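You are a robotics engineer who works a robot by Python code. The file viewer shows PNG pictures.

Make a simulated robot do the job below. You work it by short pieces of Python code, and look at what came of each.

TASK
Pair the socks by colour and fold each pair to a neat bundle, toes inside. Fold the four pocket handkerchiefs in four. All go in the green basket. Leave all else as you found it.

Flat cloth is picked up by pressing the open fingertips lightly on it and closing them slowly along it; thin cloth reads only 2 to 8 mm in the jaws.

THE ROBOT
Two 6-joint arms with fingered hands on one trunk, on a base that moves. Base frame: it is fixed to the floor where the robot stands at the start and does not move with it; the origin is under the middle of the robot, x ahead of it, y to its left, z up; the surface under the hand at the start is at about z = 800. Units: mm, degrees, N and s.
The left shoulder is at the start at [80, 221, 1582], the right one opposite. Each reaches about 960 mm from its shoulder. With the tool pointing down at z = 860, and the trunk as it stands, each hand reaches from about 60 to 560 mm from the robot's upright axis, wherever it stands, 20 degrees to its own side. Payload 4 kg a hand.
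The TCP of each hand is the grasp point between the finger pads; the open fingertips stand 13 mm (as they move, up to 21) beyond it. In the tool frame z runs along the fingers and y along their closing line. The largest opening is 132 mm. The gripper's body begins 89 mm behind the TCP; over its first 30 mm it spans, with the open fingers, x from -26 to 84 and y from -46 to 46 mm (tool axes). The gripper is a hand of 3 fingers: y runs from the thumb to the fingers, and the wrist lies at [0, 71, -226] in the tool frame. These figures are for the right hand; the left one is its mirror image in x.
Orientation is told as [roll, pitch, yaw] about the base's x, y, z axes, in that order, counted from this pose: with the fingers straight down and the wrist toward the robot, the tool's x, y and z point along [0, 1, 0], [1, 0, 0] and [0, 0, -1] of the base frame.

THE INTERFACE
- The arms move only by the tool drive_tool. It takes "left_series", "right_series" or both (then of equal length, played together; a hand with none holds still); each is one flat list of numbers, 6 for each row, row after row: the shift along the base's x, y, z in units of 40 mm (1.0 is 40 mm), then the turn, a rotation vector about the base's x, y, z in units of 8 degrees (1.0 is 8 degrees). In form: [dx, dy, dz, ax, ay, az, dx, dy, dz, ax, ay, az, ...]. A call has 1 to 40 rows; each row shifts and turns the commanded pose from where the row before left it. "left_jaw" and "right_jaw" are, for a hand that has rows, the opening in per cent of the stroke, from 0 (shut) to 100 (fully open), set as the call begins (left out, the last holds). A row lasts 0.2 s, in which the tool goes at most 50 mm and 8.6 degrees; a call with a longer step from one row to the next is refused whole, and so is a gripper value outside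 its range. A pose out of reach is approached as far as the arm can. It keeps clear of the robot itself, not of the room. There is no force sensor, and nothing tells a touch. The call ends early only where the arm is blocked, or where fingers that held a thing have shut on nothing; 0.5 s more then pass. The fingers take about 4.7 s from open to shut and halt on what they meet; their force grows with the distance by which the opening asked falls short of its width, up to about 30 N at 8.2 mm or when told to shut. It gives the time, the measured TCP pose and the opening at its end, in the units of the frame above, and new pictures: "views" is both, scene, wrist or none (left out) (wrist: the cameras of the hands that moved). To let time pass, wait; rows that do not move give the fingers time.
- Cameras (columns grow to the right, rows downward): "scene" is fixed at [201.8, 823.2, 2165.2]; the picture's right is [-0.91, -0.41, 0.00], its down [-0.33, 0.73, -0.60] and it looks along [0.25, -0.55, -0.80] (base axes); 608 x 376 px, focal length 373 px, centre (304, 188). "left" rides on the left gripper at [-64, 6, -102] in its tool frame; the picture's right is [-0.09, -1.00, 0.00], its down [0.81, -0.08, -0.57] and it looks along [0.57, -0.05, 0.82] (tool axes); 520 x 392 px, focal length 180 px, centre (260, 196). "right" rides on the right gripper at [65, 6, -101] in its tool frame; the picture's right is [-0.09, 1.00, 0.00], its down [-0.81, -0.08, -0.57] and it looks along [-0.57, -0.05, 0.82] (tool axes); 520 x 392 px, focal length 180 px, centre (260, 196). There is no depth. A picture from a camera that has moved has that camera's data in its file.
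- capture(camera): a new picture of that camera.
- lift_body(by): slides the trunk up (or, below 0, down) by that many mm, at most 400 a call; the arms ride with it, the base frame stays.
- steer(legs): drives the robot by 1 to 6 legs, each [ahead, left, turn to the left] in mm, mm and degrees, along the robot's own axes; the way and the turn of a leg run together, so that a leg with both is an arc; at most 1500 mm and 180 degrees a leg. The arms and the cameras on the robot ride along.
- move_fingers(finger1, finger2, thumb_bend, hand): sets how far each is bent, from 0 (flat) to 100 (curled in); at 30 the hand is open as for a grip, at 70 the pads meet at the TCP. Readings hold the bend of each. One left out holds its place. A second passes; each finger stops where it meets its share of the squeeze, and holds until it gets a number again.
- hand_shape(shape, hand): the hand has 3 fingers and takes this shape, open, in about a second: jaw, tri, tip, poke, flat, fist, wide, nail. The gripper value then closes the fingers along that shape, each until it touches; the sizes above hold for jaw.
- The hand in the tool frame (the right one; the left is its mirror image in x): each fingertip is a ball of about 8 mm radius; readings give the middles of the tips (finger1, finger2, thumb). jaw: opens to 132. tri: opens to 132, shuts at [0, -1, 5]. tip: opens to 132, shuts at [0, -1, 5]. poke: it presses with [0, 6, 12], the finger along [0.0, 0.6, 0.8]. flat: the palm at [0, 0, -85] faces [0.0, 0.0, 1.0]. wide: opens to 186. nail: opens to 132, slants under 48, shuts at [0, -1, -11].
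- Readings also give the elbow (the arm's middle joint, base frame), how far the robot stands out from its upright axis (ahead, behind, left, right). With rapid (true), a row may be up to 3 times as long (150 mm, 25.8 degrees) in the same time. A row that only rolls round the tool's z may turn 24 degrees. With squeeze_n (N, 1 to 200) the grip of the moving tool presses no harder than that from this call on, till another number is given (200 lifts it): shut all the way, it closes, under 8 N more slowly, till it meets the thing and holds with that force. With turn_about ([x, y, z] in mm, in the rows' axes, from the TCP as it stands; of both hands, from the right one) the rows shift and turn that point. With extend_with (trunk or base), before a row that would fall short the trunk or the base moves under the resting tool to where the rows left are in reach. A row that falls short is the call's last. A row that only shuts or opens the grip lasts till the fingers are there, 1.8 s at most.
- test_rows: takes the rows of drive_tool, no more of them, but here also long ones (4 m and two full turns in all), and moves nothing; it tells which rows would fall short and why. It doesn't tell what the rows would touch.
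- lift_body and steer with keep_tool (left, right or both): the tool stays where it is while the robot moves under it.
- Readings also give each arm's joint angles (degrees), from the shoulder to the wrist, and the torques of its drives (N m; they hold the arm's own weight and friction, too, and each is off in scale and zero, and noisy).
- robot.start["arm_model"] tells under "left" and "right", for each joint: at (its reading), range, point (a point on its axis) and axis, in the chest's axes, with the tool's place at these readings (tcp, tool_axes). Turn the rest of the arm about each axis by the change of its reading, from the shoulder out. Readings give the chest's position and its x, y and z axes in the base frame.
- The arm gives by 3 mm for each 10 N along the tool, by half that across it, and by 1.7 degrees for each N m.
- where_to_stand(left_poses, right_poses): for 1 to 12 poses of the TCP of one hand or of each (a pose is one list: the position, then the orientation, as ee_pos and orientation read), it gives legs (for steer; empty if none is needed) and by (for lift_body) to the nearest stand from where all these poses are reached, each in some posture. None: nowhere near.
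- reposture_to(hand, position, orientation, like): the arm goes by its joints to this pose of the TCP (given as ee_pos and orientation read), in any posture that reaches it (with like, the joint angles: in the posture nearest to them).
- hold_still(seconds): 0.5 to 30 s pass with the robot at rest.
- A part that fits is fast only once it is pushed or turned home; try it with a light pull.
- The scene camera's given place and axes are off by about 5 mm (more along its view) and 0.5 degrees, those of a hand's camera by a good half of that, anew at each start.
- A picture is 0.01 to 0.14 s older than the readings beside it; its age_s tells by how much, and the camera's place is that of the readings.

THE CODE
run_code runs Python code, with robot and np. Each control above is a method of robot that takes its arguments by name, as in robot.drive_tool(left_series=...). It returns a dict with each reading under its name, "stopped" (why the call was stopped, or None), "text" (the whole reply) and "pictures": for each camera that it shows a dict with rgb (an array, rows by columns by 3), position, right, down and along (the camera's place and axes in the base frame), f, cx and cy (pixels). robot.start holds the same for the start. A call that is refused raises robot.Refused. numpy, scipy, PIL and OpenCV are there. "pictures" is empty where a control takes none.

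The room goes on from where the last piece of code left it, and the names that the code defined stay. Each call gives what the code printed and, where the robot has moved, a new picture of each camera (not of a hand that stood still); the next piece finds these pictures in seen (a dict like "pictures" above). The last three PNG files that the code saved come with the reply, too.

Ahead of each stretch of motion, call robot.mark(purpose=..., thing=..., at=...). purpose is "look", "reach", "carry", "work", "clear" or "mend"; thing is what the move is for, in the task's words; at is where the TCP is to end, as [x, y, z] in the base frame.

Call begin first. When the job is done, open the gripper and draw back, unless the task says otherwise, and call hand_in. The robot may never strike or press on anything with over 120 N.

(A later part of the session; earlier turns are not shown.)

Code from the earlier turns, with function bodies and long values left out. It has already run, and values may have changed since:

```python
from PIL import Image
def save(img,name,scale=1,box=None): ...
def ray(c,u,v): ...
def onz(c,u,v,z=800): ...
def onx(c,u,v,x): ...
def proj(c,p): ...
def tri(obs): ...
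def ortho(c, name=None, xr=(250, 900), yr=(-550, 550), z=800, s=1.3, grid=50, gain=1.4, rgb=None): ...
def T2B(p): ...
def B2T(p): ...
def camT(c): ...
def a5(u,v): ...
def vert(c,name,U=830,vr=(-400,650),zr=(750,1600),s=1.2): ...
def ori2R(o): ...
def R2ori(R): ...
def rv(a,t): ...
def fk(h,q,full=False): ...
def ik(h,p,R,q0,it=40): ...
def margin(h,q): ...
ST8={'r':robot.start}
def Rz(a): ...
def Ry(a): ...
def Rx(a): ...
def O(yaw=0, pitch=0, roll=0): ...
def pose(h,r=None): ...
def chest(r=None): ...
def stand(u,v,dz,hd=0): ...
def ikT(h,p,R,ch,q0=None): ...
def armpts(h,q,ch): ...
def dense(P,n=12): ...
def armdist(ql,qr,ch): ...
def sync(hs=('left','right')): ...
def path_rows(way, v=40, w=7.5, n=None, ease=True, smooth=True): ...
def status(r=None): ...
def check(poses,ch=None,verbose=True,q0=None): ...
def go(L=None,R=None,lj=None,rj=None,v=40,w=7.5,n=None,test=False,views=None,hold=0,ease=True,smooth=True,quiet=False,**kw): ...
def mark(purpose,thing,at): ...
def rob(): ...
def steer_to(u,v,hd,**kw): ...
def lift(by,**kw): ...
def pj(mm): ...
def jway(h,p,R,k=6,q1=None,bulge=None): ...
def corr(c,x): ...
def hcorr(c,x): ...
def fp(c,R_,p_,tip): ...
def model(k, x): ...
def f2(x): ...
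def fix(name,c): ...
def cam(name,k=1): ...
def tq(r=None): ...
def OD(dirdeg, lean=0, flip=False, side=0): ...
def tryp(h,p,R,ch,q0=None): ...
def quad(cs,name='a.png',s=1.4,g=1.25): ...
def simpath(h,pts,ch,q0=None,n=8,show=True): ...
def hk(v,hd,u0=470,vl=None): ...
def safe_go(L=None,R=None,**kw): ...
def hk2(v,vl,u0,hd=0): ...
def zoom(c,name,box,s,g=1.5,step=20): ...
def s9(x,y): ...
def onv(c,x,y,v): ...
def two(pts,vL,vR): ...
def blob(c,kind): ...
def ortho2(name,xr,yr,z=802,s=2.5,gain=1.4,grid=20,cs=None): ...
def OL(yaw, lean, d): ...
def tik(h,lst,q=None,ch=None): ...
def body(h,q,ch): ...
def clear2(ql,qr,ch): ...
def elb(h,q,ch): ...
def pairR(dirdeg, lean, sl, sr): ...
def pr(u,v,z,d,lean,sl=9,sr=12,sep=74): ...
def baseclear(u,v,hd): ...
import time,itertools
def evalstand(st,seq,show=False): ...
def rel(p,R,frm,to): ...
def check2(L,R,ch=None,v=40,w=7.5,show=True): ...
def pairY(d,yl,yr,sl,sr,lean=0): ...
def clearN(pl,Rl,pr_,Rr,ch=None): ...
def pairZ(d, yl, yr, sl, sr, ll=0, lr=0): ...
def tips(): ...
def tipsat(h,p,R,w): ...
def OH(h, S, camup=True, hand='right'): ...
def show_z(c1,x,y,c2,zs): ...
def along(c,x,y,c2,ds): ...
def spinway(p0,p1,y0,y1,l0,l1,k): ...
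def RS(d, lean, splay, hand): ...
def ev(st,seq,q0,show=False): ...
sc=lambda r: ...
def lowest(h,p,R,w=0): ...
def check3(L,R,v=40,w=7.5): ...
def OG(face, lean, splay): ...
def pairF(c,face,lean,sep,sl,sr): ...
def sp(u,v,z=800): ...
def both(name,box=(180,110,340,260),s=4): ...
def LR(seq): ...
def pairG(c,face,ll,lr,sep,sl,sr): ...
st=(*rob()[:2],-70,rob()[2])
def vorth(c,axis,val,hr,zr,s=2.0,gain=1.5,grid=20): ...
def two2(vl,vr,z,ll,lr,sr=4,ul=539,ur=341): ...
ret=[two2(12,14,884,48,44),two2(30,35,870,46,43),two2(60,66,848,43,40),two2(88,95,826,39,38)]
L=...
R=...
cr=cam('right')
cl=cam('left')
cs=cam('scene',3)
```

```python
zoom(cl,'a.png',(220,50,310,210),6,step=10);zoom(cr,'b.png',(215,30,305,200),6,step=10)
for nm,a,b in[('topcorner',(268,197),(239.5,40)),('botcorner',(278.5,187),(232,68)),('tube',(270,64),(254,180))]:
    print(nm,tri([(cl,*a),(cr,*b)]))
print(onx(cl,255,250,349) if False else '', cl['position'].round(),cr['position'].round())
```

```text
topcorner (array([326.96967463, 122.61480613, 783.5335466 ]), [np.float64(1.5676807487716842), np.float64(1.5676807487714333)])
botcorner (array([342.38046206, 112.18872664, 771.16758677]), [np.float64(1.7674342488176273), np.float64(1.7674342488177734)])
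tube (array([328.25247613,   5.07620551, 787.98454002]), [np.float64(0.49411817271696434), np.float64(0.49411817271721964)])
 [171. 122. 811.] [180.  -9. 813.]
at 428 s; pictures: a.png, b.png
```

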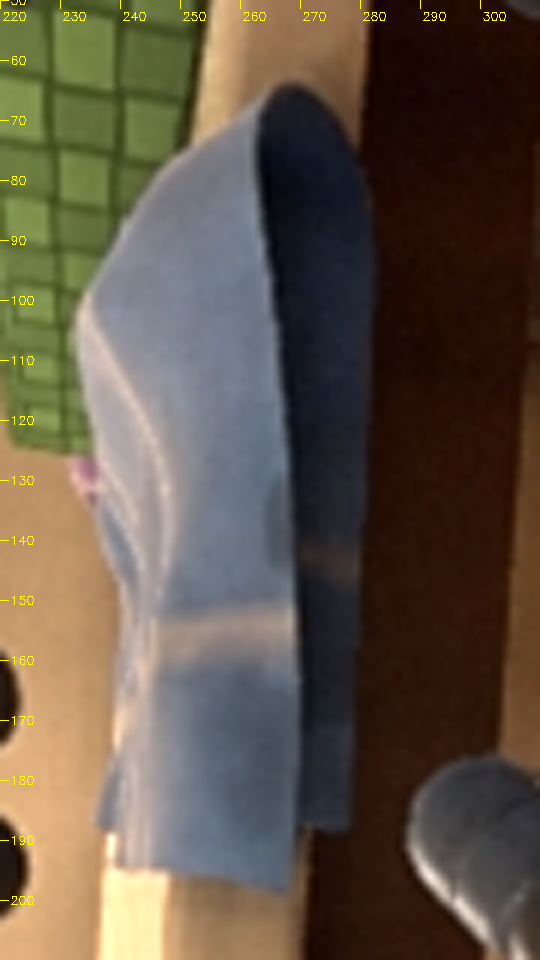

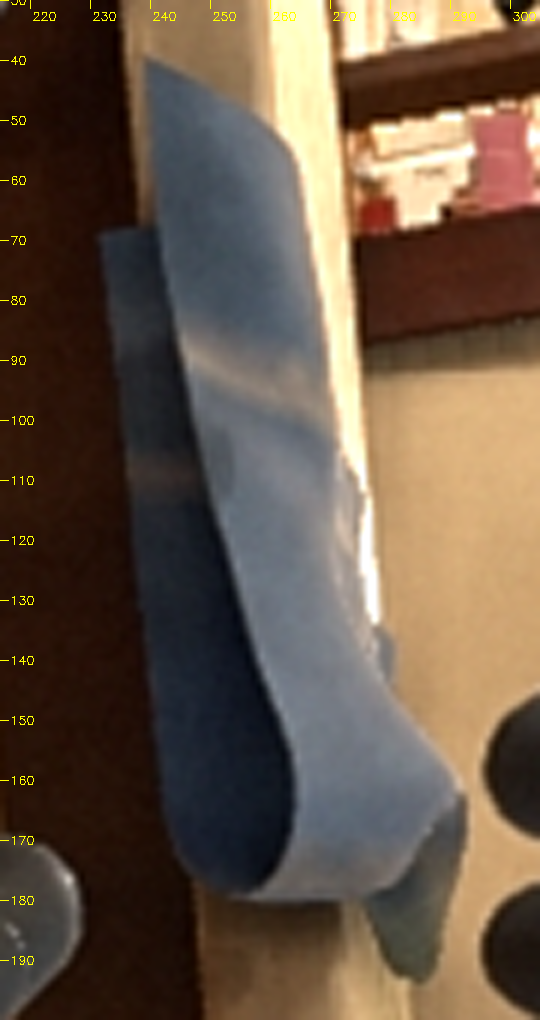

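```python
for c,x,y in[(cl,270.5,200),(cl,281,52),(cr,237,50),(cr,249.5,198)]:
    print(np.round(onx(c,x,y,350),1))
print(tri([(cl,280,80),(cr,243,168)]),tri([(cl,281,110),(cr,239,140)]),tri([(cl,279.5,143),(cr,236.5,109)]))
tips()
```

```text
[350.  125.5 774.8]
[350.  -25.1 775. ]
[350.  133.8 777.5]
[350.   -9.8 777.9]
(array([330.29636641,  16.39588093, 778.23994692]), [np.float64(0.20893942771020002), np.float64(0.20893942771028684)]) (array([333.38581281,  41.73113464, 775.31290488]), [np.float64(0.8753934637945655), np.float64(0.8753934637945867)]) (array([337.21219968,  71.00806095, 774.01181982]), [np.float64(1.2737052653450327), np.float64(1.2737052653450813)])
left [[-13.0, 31.0, 4.9], [12.2, 31.1, 4.4], [0.1, -32.0, 4.0]] [[295.1, 102.7, 829.5], [309.2, 123.6, 828.3], [296.2, 114.1, 766.1]]
right [[12.7, 30.4, 4.4], [-11.9, 30.7, 4.8], [0.0, -31.9, 3.7]] [[296.0, 14.2, 827.6], [310.4, -5.7, 826.6], [297.1, 3.6, 765.0]]
at 428 s; pictures: none, as the robot has not moved
```

```python
Rl=OG(0,85,-35);Rr=OG(0,85,35)
def th(h,p,R,w):  # TCP that puts the thumb tip at p
    return np.array(p,float)-R@np.array([0,-(w/2+9.3),3.9])
w=50;eL=np.array([0,1.3,1.2]);eR=np.array([.8,1.4,0])
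L=[(th('left',p,Rl,w)-eL,Rl) for p in[(322,102,758),(351,97,758),(351,97,766.5)]]
R=[(th('right',p,Rr,w)-eR,Rr) for p in[(320,12,761),(338,16,761),(339,16,764)]]
check3(L,R,v=14)
safe_go(L=L,R=R,lj=pj(51),rj=pj(51),v=14);tips()
cr=cam('right'); cl=cam('left');both('a.png',(180,60,340,260))
```

```text
[69, 59, 53, 48, 47, 47] [43, 47, 50, 54, 54, 55]
t 429.8 stopped None
  left [350.4  99.  800.7] err [-0.4  1.1  1. ] rot err 0.4 w 50.2 bend [55.0, 55.0, 55.0] q [-48, -13, 0, 62, -72, -21, 96]
  right [338.4  13.9 798.5] err [0.4 1.5 0.1] rot err 0.2 w 50.9 bend [55.0, 55.0, 55.0] q [8, -8, 0, 58, 63, -46, -105]
left [[-10.9, 33.1, 5.3], [12.2, 33.2, 4.9], [0.2, -33.7, 4.1]] [[351.6, 86.9, 833.8], [364.5, 106.1, 832.8], [350.8, 96.9, 766.8]]
right [[12.5, 33.3, 5.5], [-12.0, 33.3, 4.9], [0.3, -34.7, 4.3]] [[338.8, 27.2, 831.9], [352.3, 6.8, 830.7], [338.7, 16.6, 763.6]]
at 430 s; pictures: scene, right, left, a.png
```

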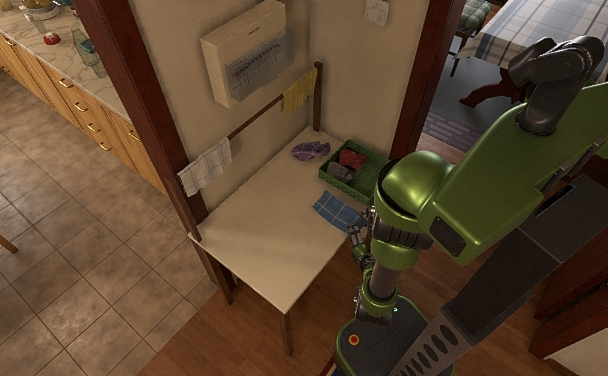

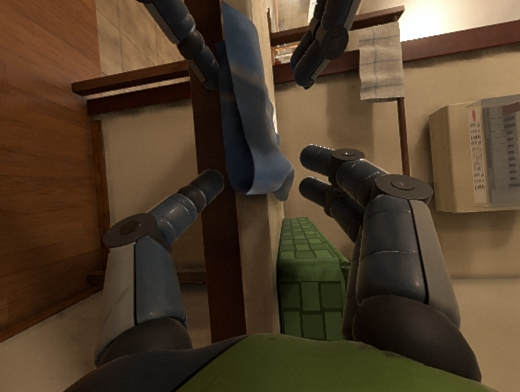

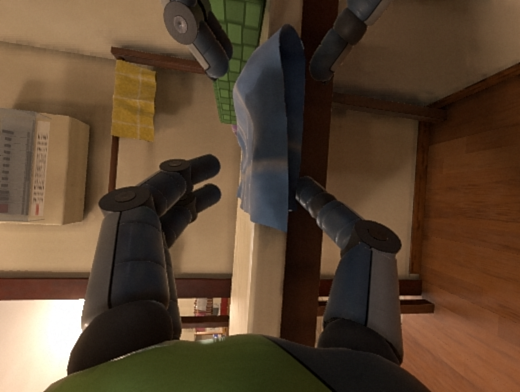

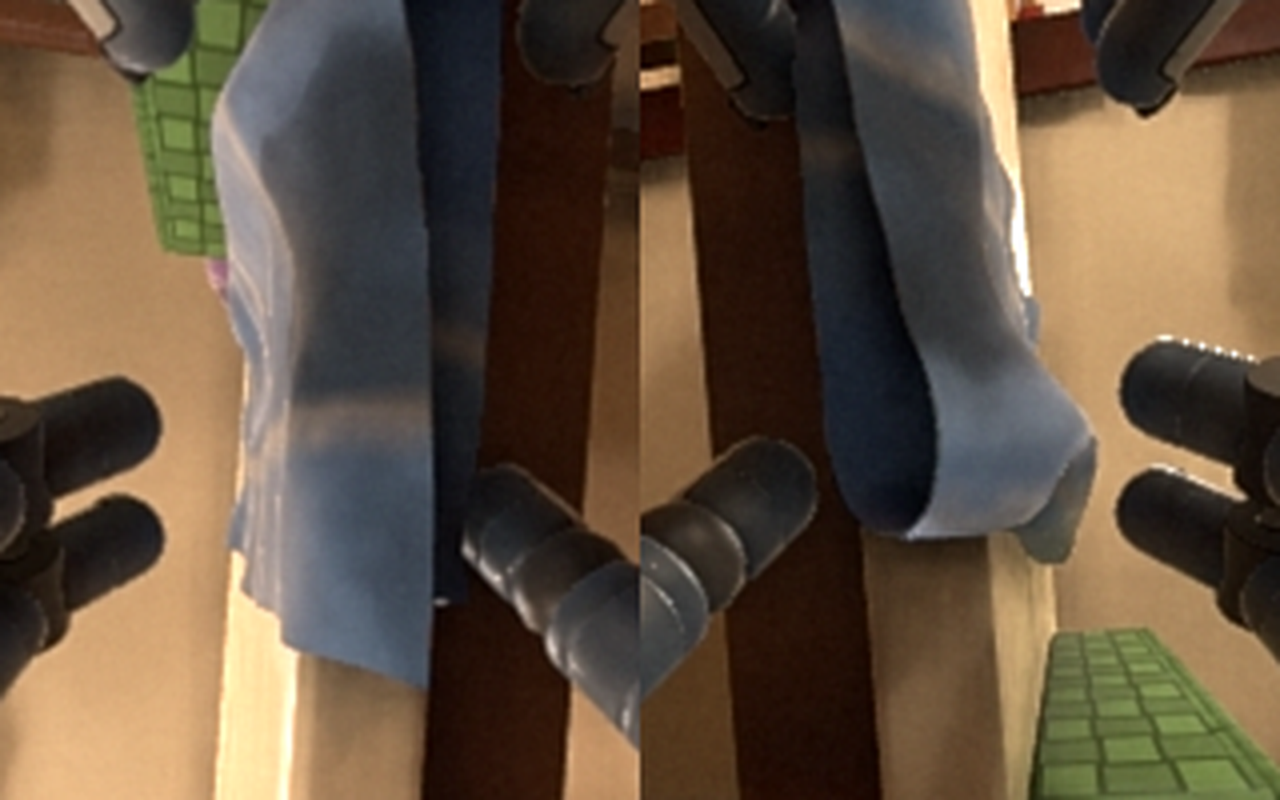

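```python
w=49
L=[(th('left',p,Rl,w)-eL,Rl) for p in[(343.5,97,768),(339,97,776),(338.5,97,790)]]
R=[(th('right',p,Rr,w)-eR,Rr) for p in[(339,16.5,770),(339,17,778),(338.5,17,790)]]
safe_go(L=L,R=R,v=7,smooth=False);tips()
cr=cam('right'); cl=cam('left');both('a.png',(180,60,340,260))
```

```text
t 431.6 stopped None
  left [339.   99.5 822. ] err [ 0.7  1.6 -0.7] rot err 0.5 w 56.6 bend [55.0, 55.0, 52.0] q [-52, -16, 0, 70, -63, -25, 88]
  right [338.2  14.7 824.2] err [0.8 1.4 0.3] rot err 0.3 w 50.9 bend [55.0, 55.0, 54.0] q [8, -12, 0, 68, 59, -48, -98]
left [[-10.9, 33.1, 5.3], [12.2, 33.2, 4.9], [0.4, -41.8, 5.6]] [[340.1, 87.3, 855.1], [353.0, 106.5, 854.1], [339.9, 96.9, 779.9]]
right [[12.5, 33.3, 5.5], [-12.0, 33.3, 4.9], [0.3, -34.7, 4.3]] [[338.6, 28.0, 857.6], [352.1, 7.6, 856.4], [338.4, 17.5, 789.3]]
at 432 s; pictures: scene, right, left, a.png
```

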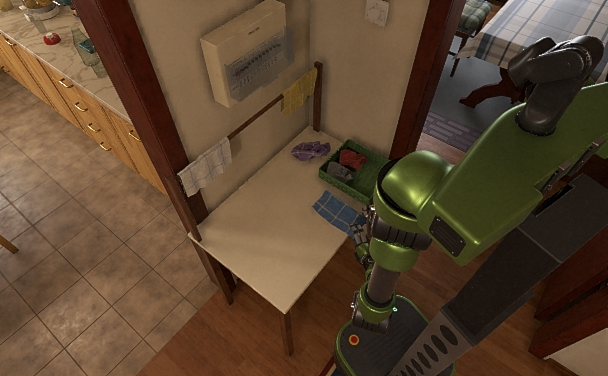

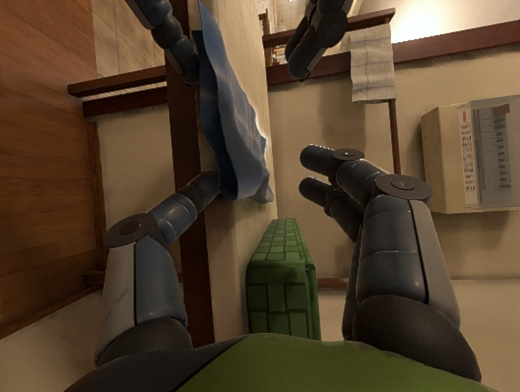

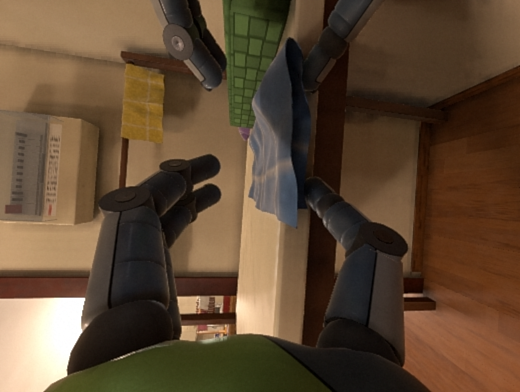

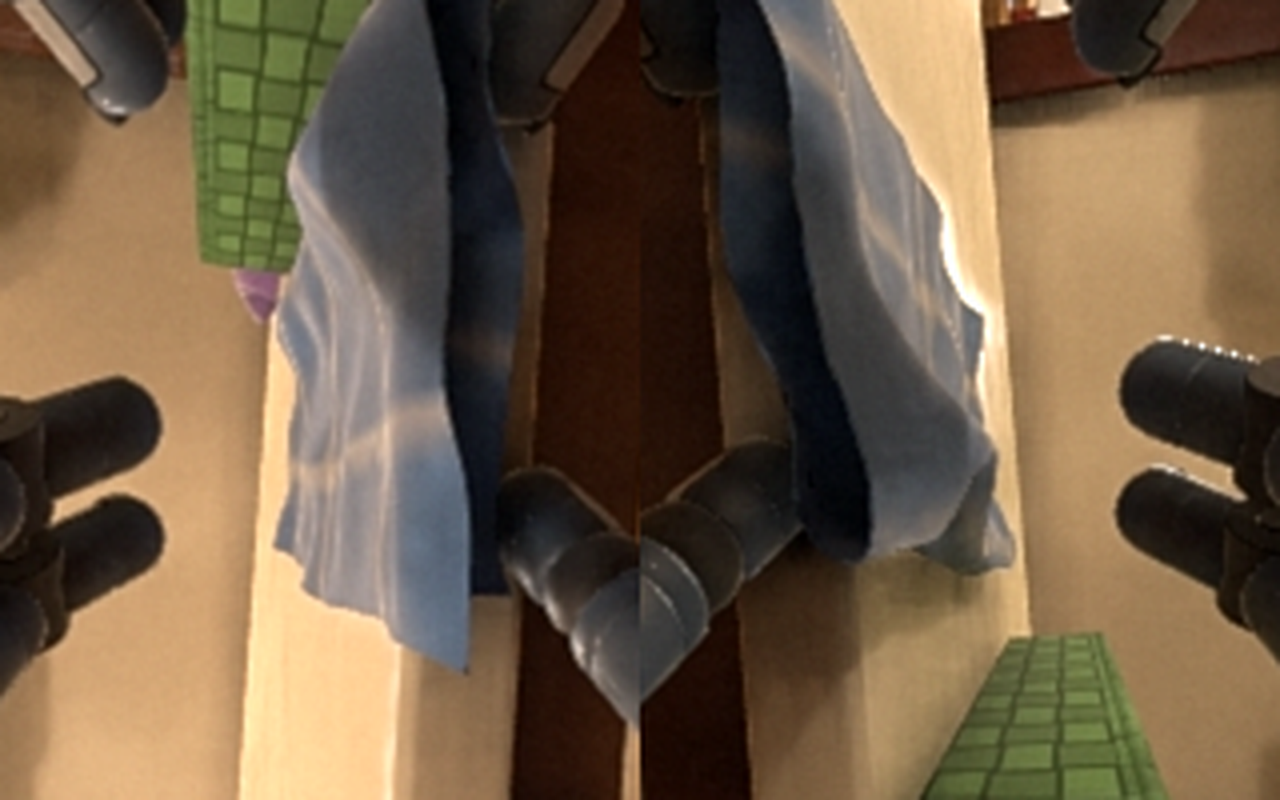

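```python
L=[(th('left',p,Rl,w)-eL,Rl) for p in[(336,97,782),(334,97,784),(334.5,97,793)]]
R=[(th('right',p,Rr,w)-eR,Rr) for p in[(337.5,17,790),(337,17,791),(337,17,794)]]
safe_go(L=L,R=R,v=6,smooth=False);tips()
cr=cam('right'); cl=cam('left');both('a.png',(180,60,340,260))
```

```text
t 433.0 stopped None
  left [334.1  99.6 826.5] err [-0.1  1.6  0.8] rot err 0.4 w 50.5 bend [55.0, 55.0, 55.0] q [-53, -17, 0, 72, -62, -26, 88]
  right [336.9  14.5 827.9] err [ 0.9  1.1 -0. ] rot err 0.2 w 50.5 bend [55.0, 55.0, 55.0] q [8, -12, 0, 68, 58, -49, -97]
left [[-10.9, 33.1, 5.3], [12.2, 33.2, 4.9], [0.6, -34.2, 3.4]] [[335.2, 87.5, 859.6], [348.2, 106.6, 858.6], [334.1, 98.2, 792.2]]
right [[12.5, 33.3, 5.5], [-12.0, 33.3, 4.9], [-0.3, -33.5, 4.1]] [[337.2, 27.8, 861.3], [350.7, 7.4, 860.1], [337.4, 16.7, 794.2]]
at 433 s; pictures: scene, right, left, a.png
```

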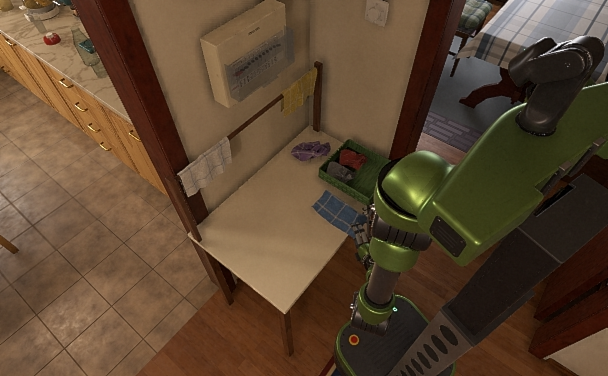

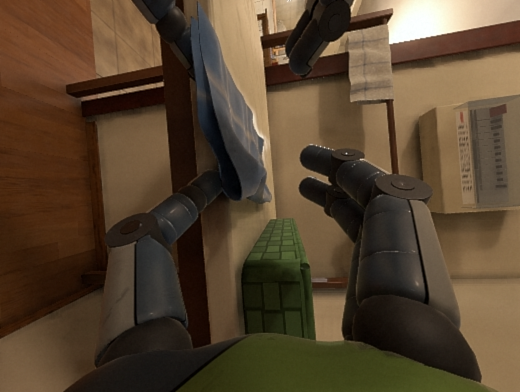

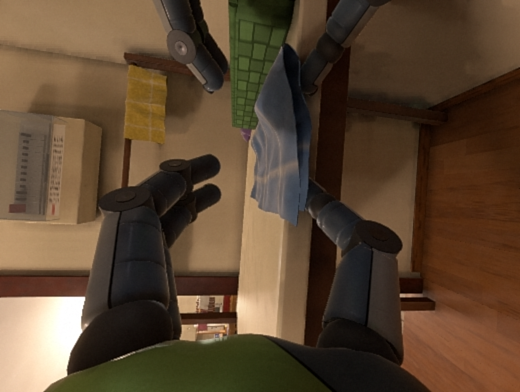

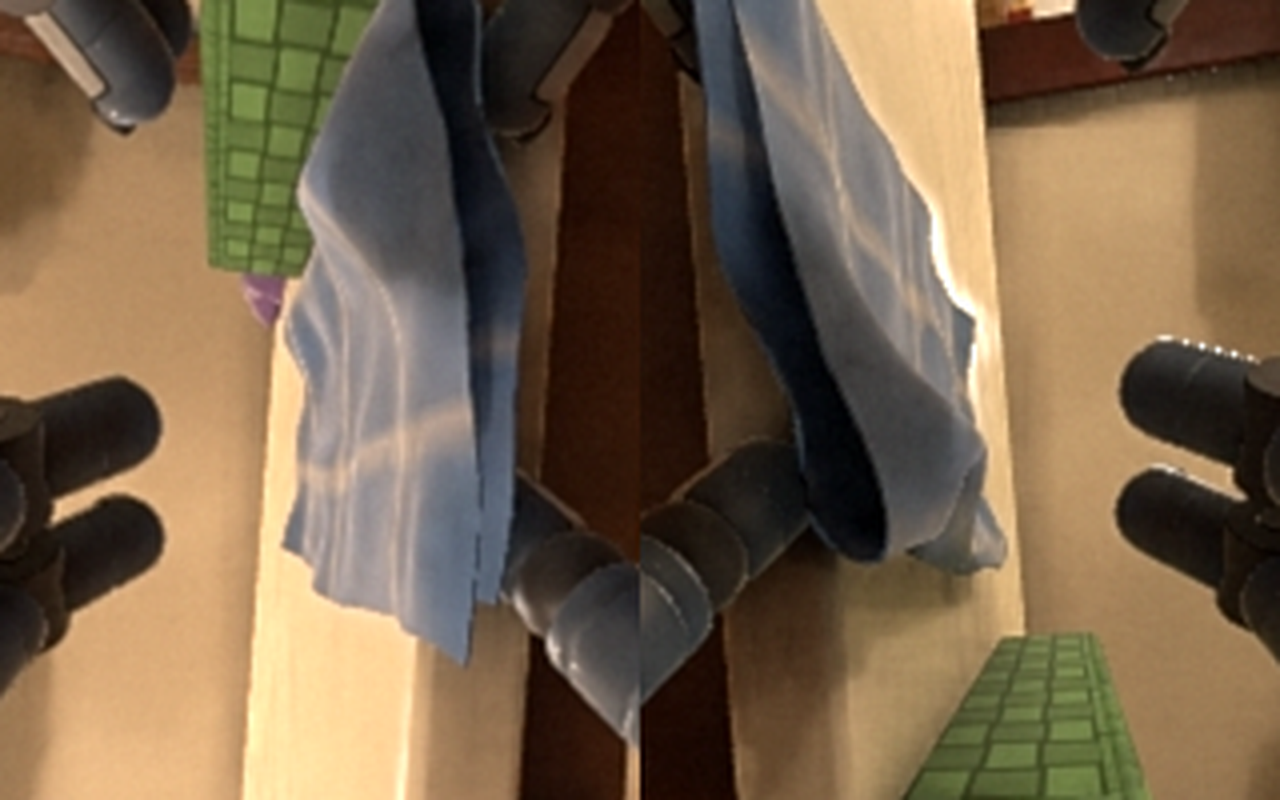

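```python
go(L=[((335,98,811),Rl)],R=[((335,13.5,813),Rr)],lj=0,rj=0,n=10,hold=3,ease=False);tips()
cr=cam('right'); cl=cam('left');both('a.png',(180,60,340,260))
```

```text
t 436.3 stopped None
  left [335.4  98.7 811.9] err [0.4 0.7 0.9] rot err 0.3 w 0.0 bend [71.0, 72.0, 70.0] q [-53, -15, 0, 67, -67, -25, 94]
  right [336.1  15.  813.4] err [1.1 1.5 0.4] rot err 0.2 w 0.0 bend [70.0, 70.0, 70.0] q [8, -11, 0, 64, 61, -47, -101]
left [[-11.7, 4.5, 5.3], [12.2, 3.3, 4.3], [0.2, -6.5, 3.7]] [[333.4, 86.1, 816.6], [346.2, 106.2, 814.2], [337.9, 96.8, 805.1]]
right [[11.8, 7.4, 6.1], [-11.7, 5.9, 6.4], [-0.8, -7.5, 5.6]] [[335.0, 28.2, 821.0], [348.5, 9.1, 818.2], [340.5, 17.6, 805.5]]
at 436 s; pictures: scene, right, left, a.png
```

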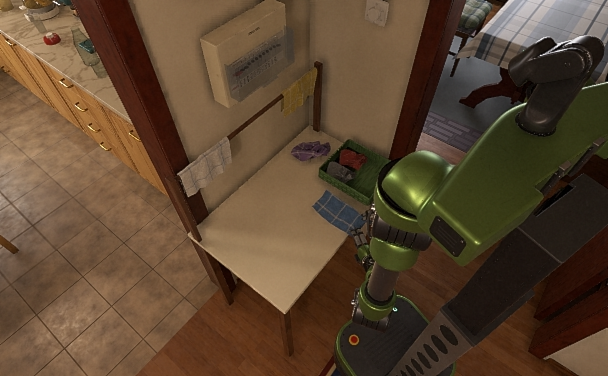

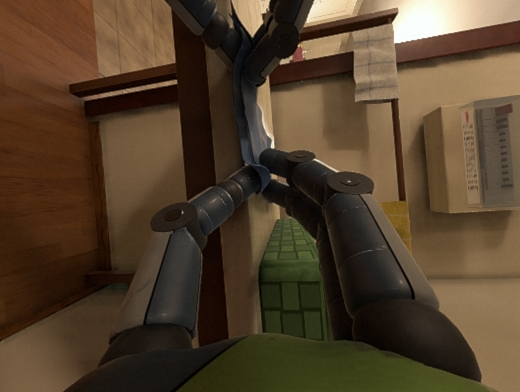

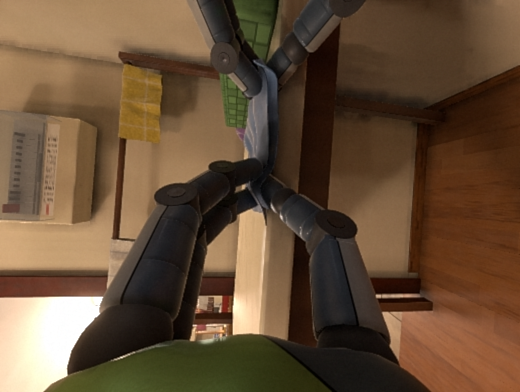

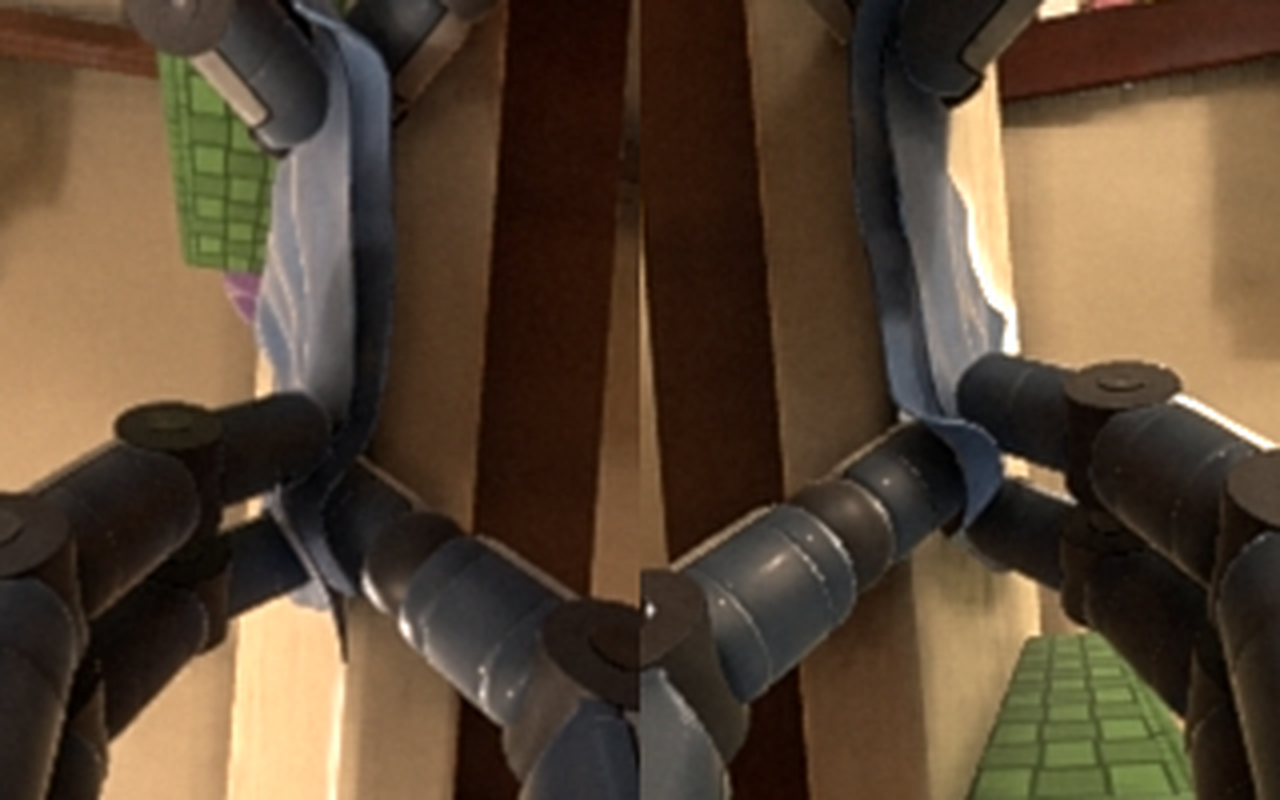

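```python
cs=cam('scene',4)
Image.fromarray(np.concatenate([ortho(cs,None,xr=(280,680),yr=(-360,0),z=z,s=2.0,grid=20,gain=2.0) for z in(857,806)],1)).save('a.png')
save(np.clip(cr['rgb']*1.5,0,255).astype(np.uint8),'b.png',2)
```

```text
at 436 s; pictures: a.png, b.png
```

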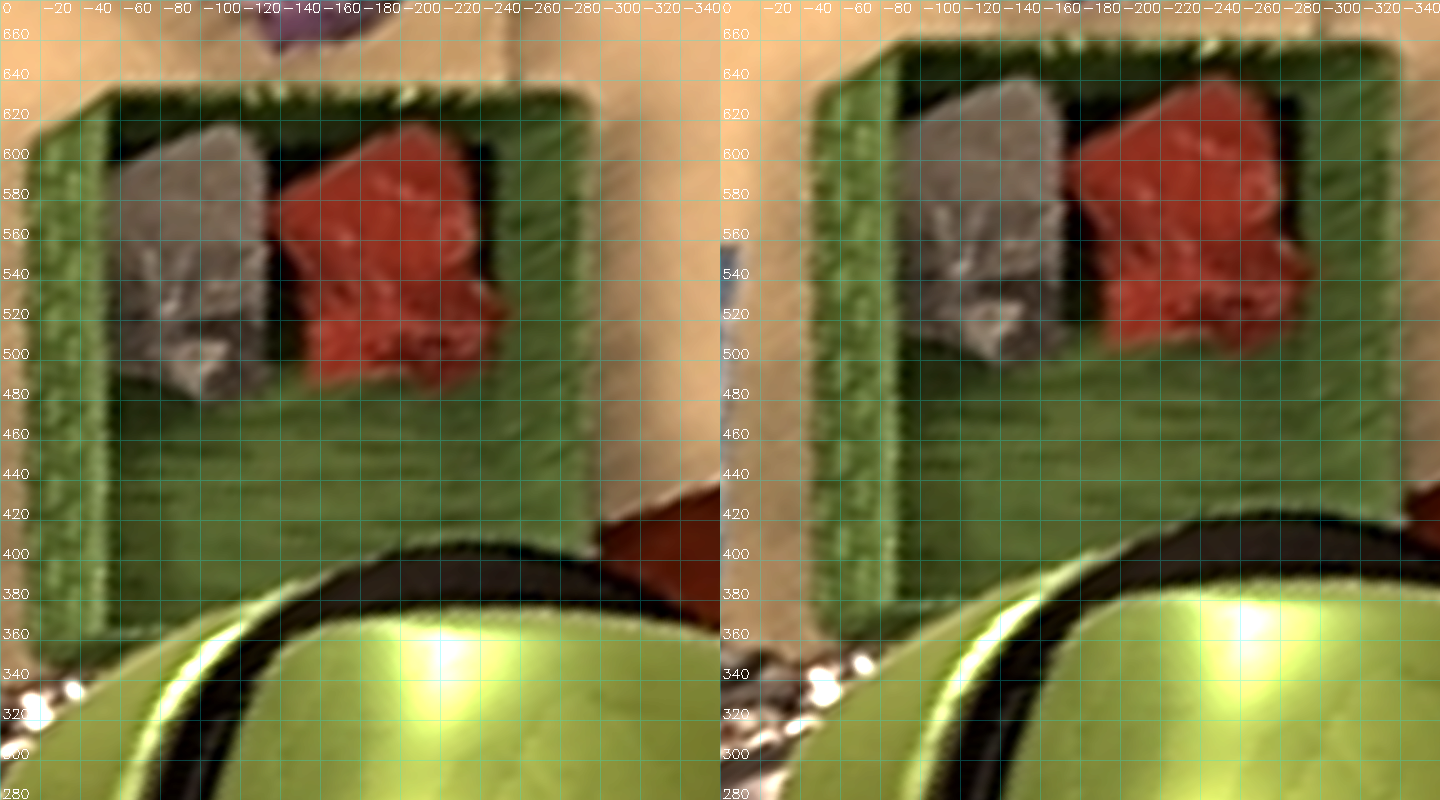

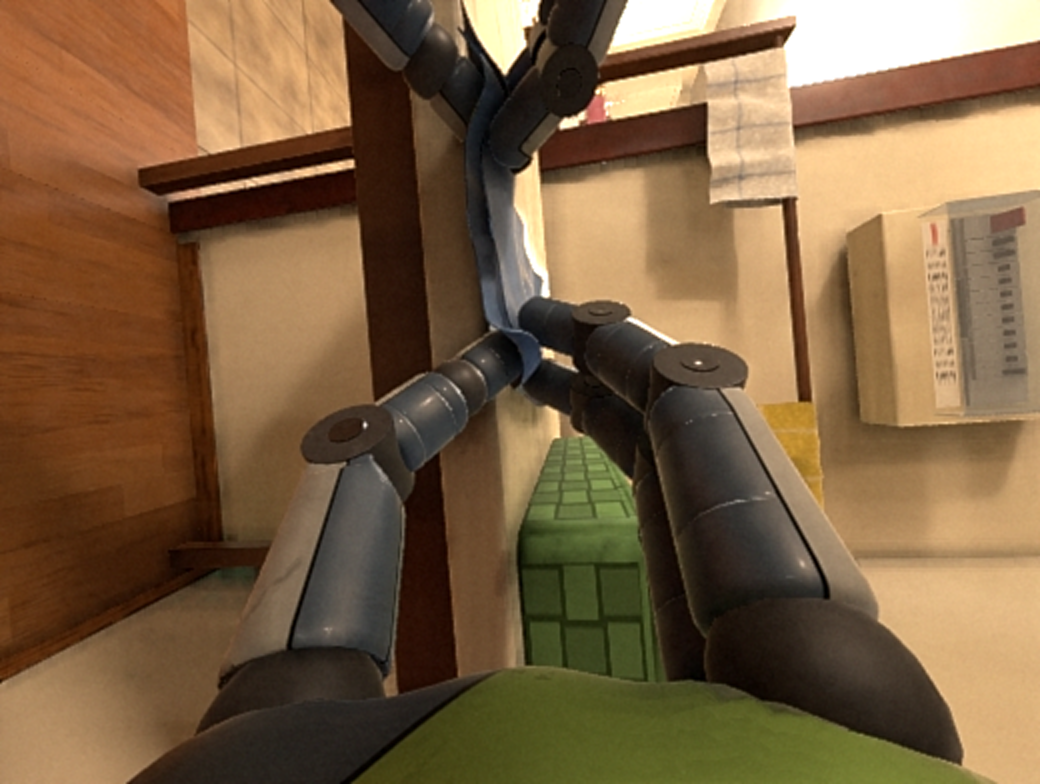

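```python
def handpts(h,p,R,w=0):
    sx=1 if h=='right' else -1;P=[]
    tip=np.array([w/2+6,5]);k1=np.array([w/2+28,-14]);k2=np.array([w*0.3+52,-42]);k3=np.array([32,-92])
    for a,b,ra,rb in((tip,k1,9,10),(k1,k2,10,13),(k2,k3,13,14)):
        for s in np.linspace(0,1,5):
            y,z=a+(b-a)*s;r=ra+(rb-ra)*s
            P+=[[12,y,z,r],[-12,y,z,r],[0,-y,z,r]]
    P+=[[sx*65,6,-101,22],[0,0,-115,42],[0,30,-170,42],[0,71,-226,62]]
    P=np.array(P,float);return np.c_[np.array(p,float)+P[:,:3]@R.T,P[:,3]]
def rimclear(h,p,R,w=0):
    P=handpts(h,p,R,w);u,v,z,r=P.T
    near=np.sqrt(np.maximum(np.abs(u-362)-5,0)**2+np.maximum(z-857,0)**2+np.maximum(v+47,0)**2)-r
    left=np.sqrt(np.maximum(np.abs(v+51)-5,0)**2+np.maximum(z-857,0)**2+np.maximum(357-u,0)**2)-r
    wall=np.sqrt(np.maximum(325-u,0)**2+np.maximum(v+287,0)**2)-r
    return round(near.min()),round(left.min()),round(wall.min())
def pb(u,z,lean,vc=-134,sl=38,sr=12,sep=83,ll=None): return (((u,vc+sep/2,z),OG(0,lean if ll is None else ll,-sl)),((u,vc-sep/2,z),OG(0,lean,sr)))
carry=[pb(333,860,82,56,35,35,84),pb(352,950,74,52,35,32),pb(375,1040,68,35,36,26),pb(385,1098,68,-20,38,18),pb(372,1098,68,-110,38,13),pb(369,1075,66)]
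lay=[pb(369,1035,64),pb(380,1018,62),pb(408,990,58),pb(450,945,52),pb(486,902,46)]
ret=[pb(484,893,42),pb(460,882,34),pb(432,872,27),pb(408,868,22)]
q0=(np.array(ST8['r']['left_joint angles'],float),np.array(ST8['r']['right_joint angles'],float))
ev(st,carry+lay+ret,q0,True)
for (pl,Rl_),(pr_,Rr_) in carry[3:]+lay+ret: print(pl,rimclear('left',pl,Rl_,14),rimclear('right',pr_,Rr_,14))
```

```text
[333.  98. 860.] 0 44 [-54, -18, 0, 81, -43, -32, 69] [13, -14, 0, 78, 51, -58, -89]
[352.  94. 950.] 0 43 [-46, -23, 0, 105, -15, -48, 39] [9, -18, 0, 101, 37, -72, -63]
[ 375.   76. 1040.] 0 35 [-40, -19, 0, 120, -3, -68, 27] [6, -16, 0, 118, 29, -88, -43]
[ 385.   22. 1098.] 0 22 [-42, -10, 0, 122, -3, -78, 28] [11, -12, 0, 126, 25, -96, -37]
[ 372.  -68. 1098.] 0 12 [-51, 2, 0, 110, -8, -78, 36] [24, -8, 0, 122, 26, -99, -44]
[ 369.  -92. 1075.] 0 10 [-52, 5, 0, 103, -7, -75, 38] [26, -6, 0, 118, 25, -99, -47]
[ 369.  -92. 1035.] 0 10 [-51, 4, 0, 98, -5, -70, 38] [25, -7, 0, 112, 23, -94, -49]
[ 380.  -92. 1018.] 0 10 [-49, 5, 0, 95, -2, -69, 37] [24, -5, 0, 109, 22, -94, -47]
[408. -92. 990.] 0 10 [-44, 7, 0, 89, 4, -67, 32] [19, -1, 0, 101, 18, -92, -44]
[450. -92. 945.] 0 10 [-38, 12, 0, 76, 12, -64, 25] [14, 7, 0, 87, 14, -90, -40]
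[486. -92. 902.] 0 10 [-33, 19, 0, 61, 20, -60, 17] [11, 15, 0, 71, 11, -86, -37]
[484. -92. 893.] 0 10 [-32, 21, 0, 58, 24, -62, 16] [10, 17, 0, 68, 9, -89, -36]
[460. -92. 882.] 0 10 [-32, 21, 0, 56, 29, -66, 17] [10, 18, 0, 66, 6, -95, -35]
[432. -92. 872.] 0 10 [-32, 21, 0, 56, 34, -70, 18] [10, 18, 0, 66, 3, -101, -34]
[408. -92. 868.] 0 10 [-33, 20, 0, 56, 37, -72, 20] [10, 18, 0, 66, 0, -105, -34]
(385, 21.5, 1098) (211, 210, 287) (193, 194, 130)
(372, -68.5, 1098) (192, 192, 197) (196, 221, 82)
(369, -92.5, 1075) (172, 172, 173) (177, 216, 63)
(369, -92.5, 1035) (135, 136, 173) (141, 186, 63)
(380, -92.5, 1018) (118, 118, 173) (123, 173, 56)
(408, -92.5, 990) (90, 91, 173) (95, 154, 31)
(450, -92.5, 945) (55, 52, 173) (58, 130, 3)
(486, -92.5, 902) (50, 17, 173) (47, 110, 3)
(484, -92.5, 893) (45, 12, 173) (43, 106, 3)
(460, -92.5, 882) (22, 11, 173) (23, 102, 3)
(432, -92.5, 872) (6, 9, 173) (11, 99, 3)
(408, -92.5, 868) (-1, 12, 173) (1, 99, 3)
at 436 s; pictures: none, as the robot has not moved
```

```python
def pb(u,z,lean,vc=-134,sl=42,sr=8,sep=82,ll=None): return (((u,vc+sep/2,z),OG(0,lean if ll is None else ll,-sl)),((u,vc-sep/2,z),OG(0,lean,sr)))
carry=[pb(333,860,82,56,35,35,84),pb(352,950,74,52,35,33,83),pb(375,1040,68,35,37,27),pb(385,1098,68,-20,39,20),pb(374,1098,68,-105,41,12),pb(369,1085,66)]
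check3(*LR(carry),v=32)
mark('carry','blue handkerchief',(369,-175,1085))
safe_go(*LR(carry),v=32)
time.sleep(2)
cr=cam('right'); cl=cam('left'); cs=cam('scene',2)
quad([cl,cr],'a.png');zoom(cs,'b.png',(300,130,400,230),7)
```

```text
[44, 44, 44, 44, 43, 43, 42, 38, 34, 30, 26, 22, 17, 12, 10] [50, 46, 44, 42, 41, 35, 30, 26, 23, 20, 18, 18, 17, 17, 18]
t 439.9 stopped None
  left [ 369.4  -92.9 1086.3] err [0.4 0.1 1.3] rot err 0.1 w 0.0 bend [71.0, 72.0, 70.0] q [-49, -1, 0, 111, -2, -74, 32]
  right [ 369.8 -174.1 1086.6] err [0.8 0.9 1.6] rot err 0.1 w 0.0 bend [71.0, 70.0, 70.0] q [20, -11, 0, 126, 20, -96, -39]
at 441 s; pictures: scene, right, left, a.png, b.png
```

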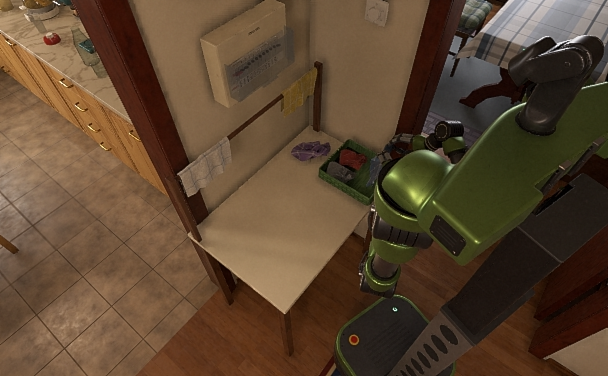

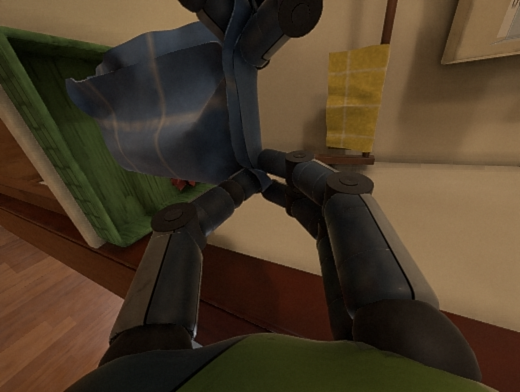

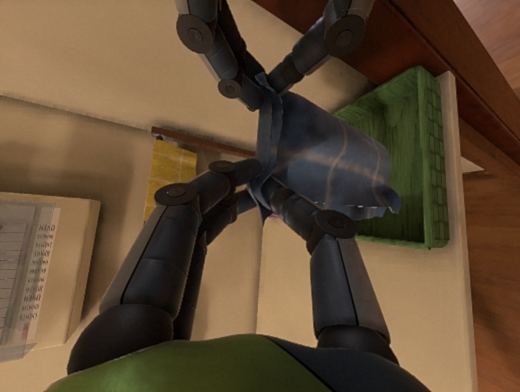

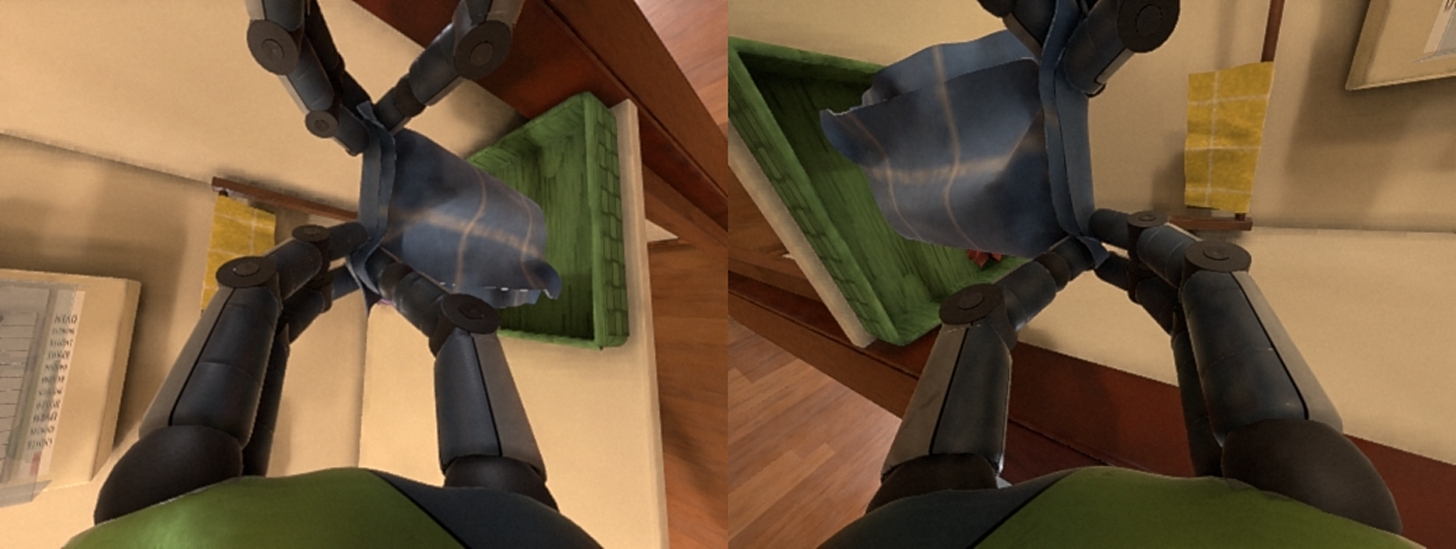

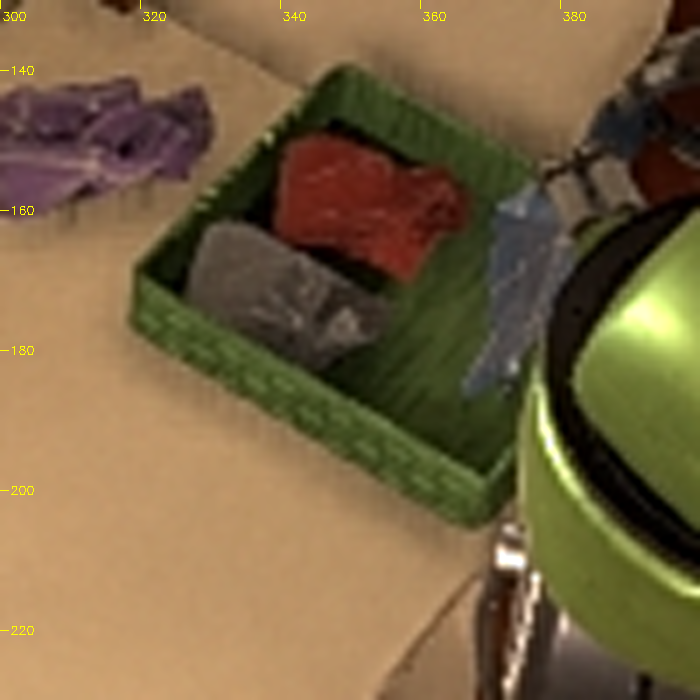

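```python
zoom(cl,'a.png',(320,110,440,250),7,g=2,step=10);zoom(cr,'b.png',(50,20,200,200),5,g=2,step=10)
print(tri([(cl,398,214),(cr,66,80)]),tri([(cl,388,149),(cr,119,168)]),tri([(cl,381,214),(cr,96,68)]),tri([(cl,391,190),(cr,103,120)]))
print(tri([(cs,366,186.5),(cr,96,68)]),tri([(cs,366,186.5),(cl,381,215)]))
```

```text
(array([385.19814424, -89.55315128, 869.97752999]), [np.float64(1.0001505628869942), np.float64(1.0001505628868923)]) (array([ 405.95567376, -190.32646741,  848.39718105]), [np.float64(0.14108682025598446), np.float64(0.14108682025602157)]) (array([385.19976573, -86.53682861, 918.38984717]), [np.float64(5.982734794149558), np.float64(5.982734794149744)]) (array([ 414.28747008, -128.78402434,  835.775615  ]), [np.float64(4.66089560374399), np.float64(4.660895603743864)])
(array([405.73706637, -79.06566779, 886.56729452]), [np.float64(3.5187609060473175), np.float64(3.5187609060474747)]) (array([406.26424911, -88.37223897, 870.09763258]), [np.float64(1.0546765314024), np.float64(1.0546765314023612)])
at 441 s; pictures: a.png, b.png
```

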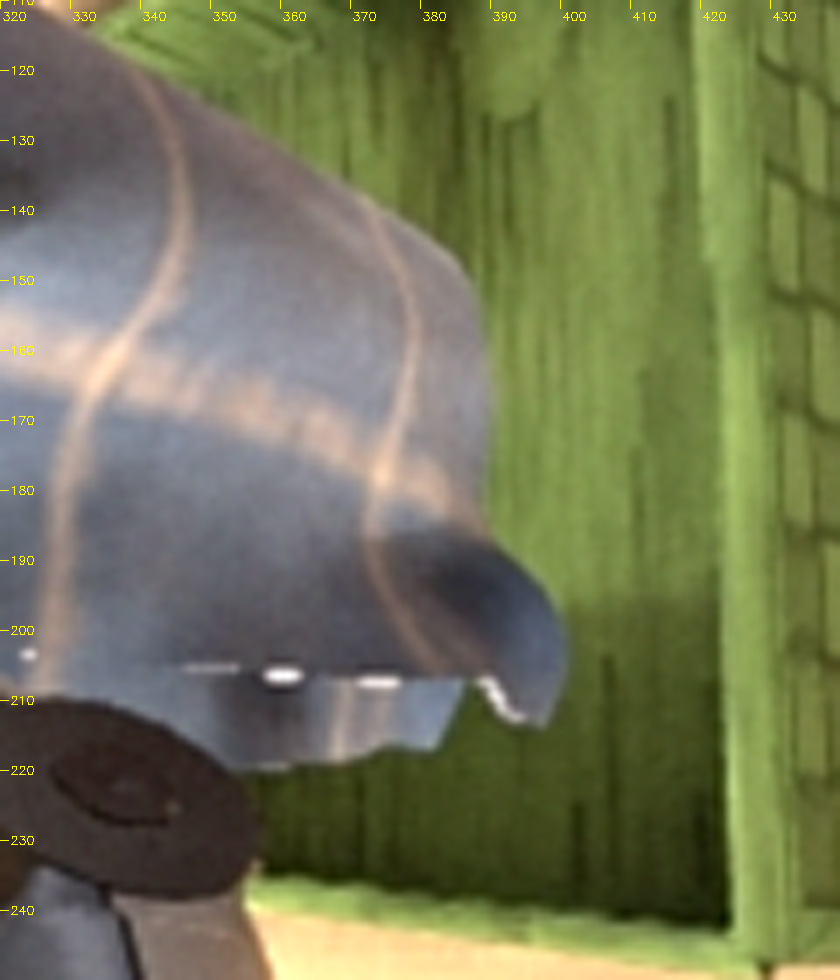

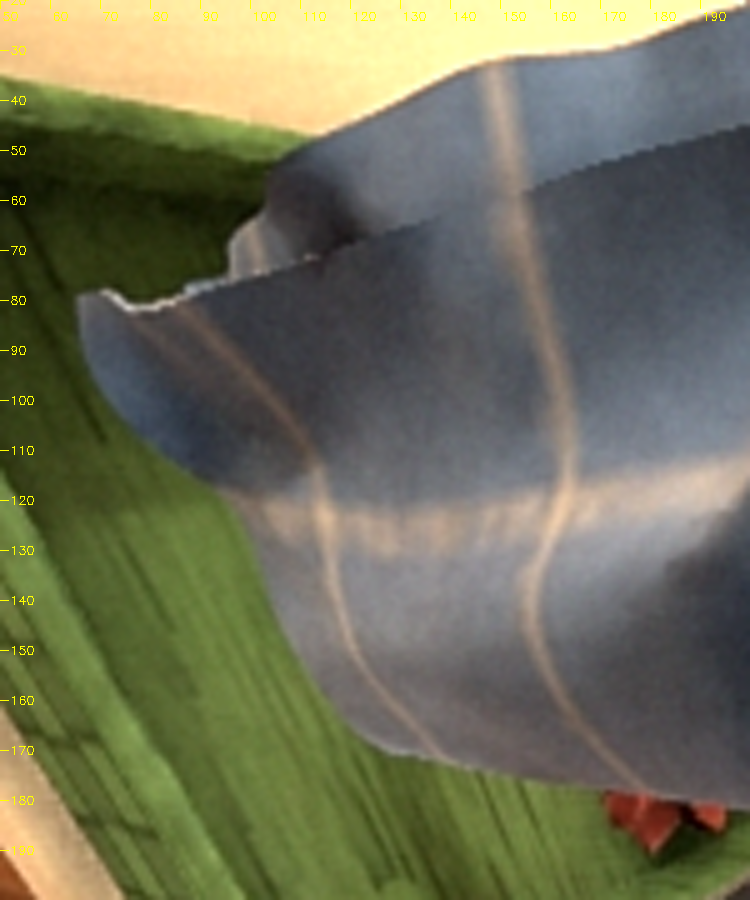

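```python
pre=[pb(366,1058,65),pb(351,1033,63)]
lay=[pb(361,1018,62),pb(388,992,58),pb(430,948,52),pb(470,904,46)]
check3(*LR(pre+lay),v=22)
mark('work','blue handkerchief',(470,-175,904))
safe_go(*LR(pre),v=14,hold=2,quiet=True)
safe_go(*LR(lay),v=24)
cr=cam('right'); cl=cam('left'); cs=cam('scene',2)
quad([cl,cr],'a.png',g=1.6)
ortho2('b.png',(340,560),(-260,-30),z=809,s=2.2,cs=(cl,cr,cs),gain=2)
```

```text
[10, 10, 10, 10, 10, 10, 10, 10, 10, 10, 10, 10] [19, 21, 22, 24, 24, 24, 24, 25, 25, 26, 27, 28]
t 445.3 stopped None
  left [470.1 -93.9 905.7] err [ 0.1 -0.9  1.7] rot err 0.1 w 0.0 bend [71.0, 72.0, 70.0] q [-31, 12, 0, 70, 24, -62, 12]
  right [ 471.1 -174.4  904.5] err [1.1 0.6 0.5] rot err 0.3 w 0.0 bend [71.0, 70.0, 70.0] q [7, 8, 0, 82, 8, -88, -31]
at 445 s; pictures: scene, right, left, a.png, b.png
```

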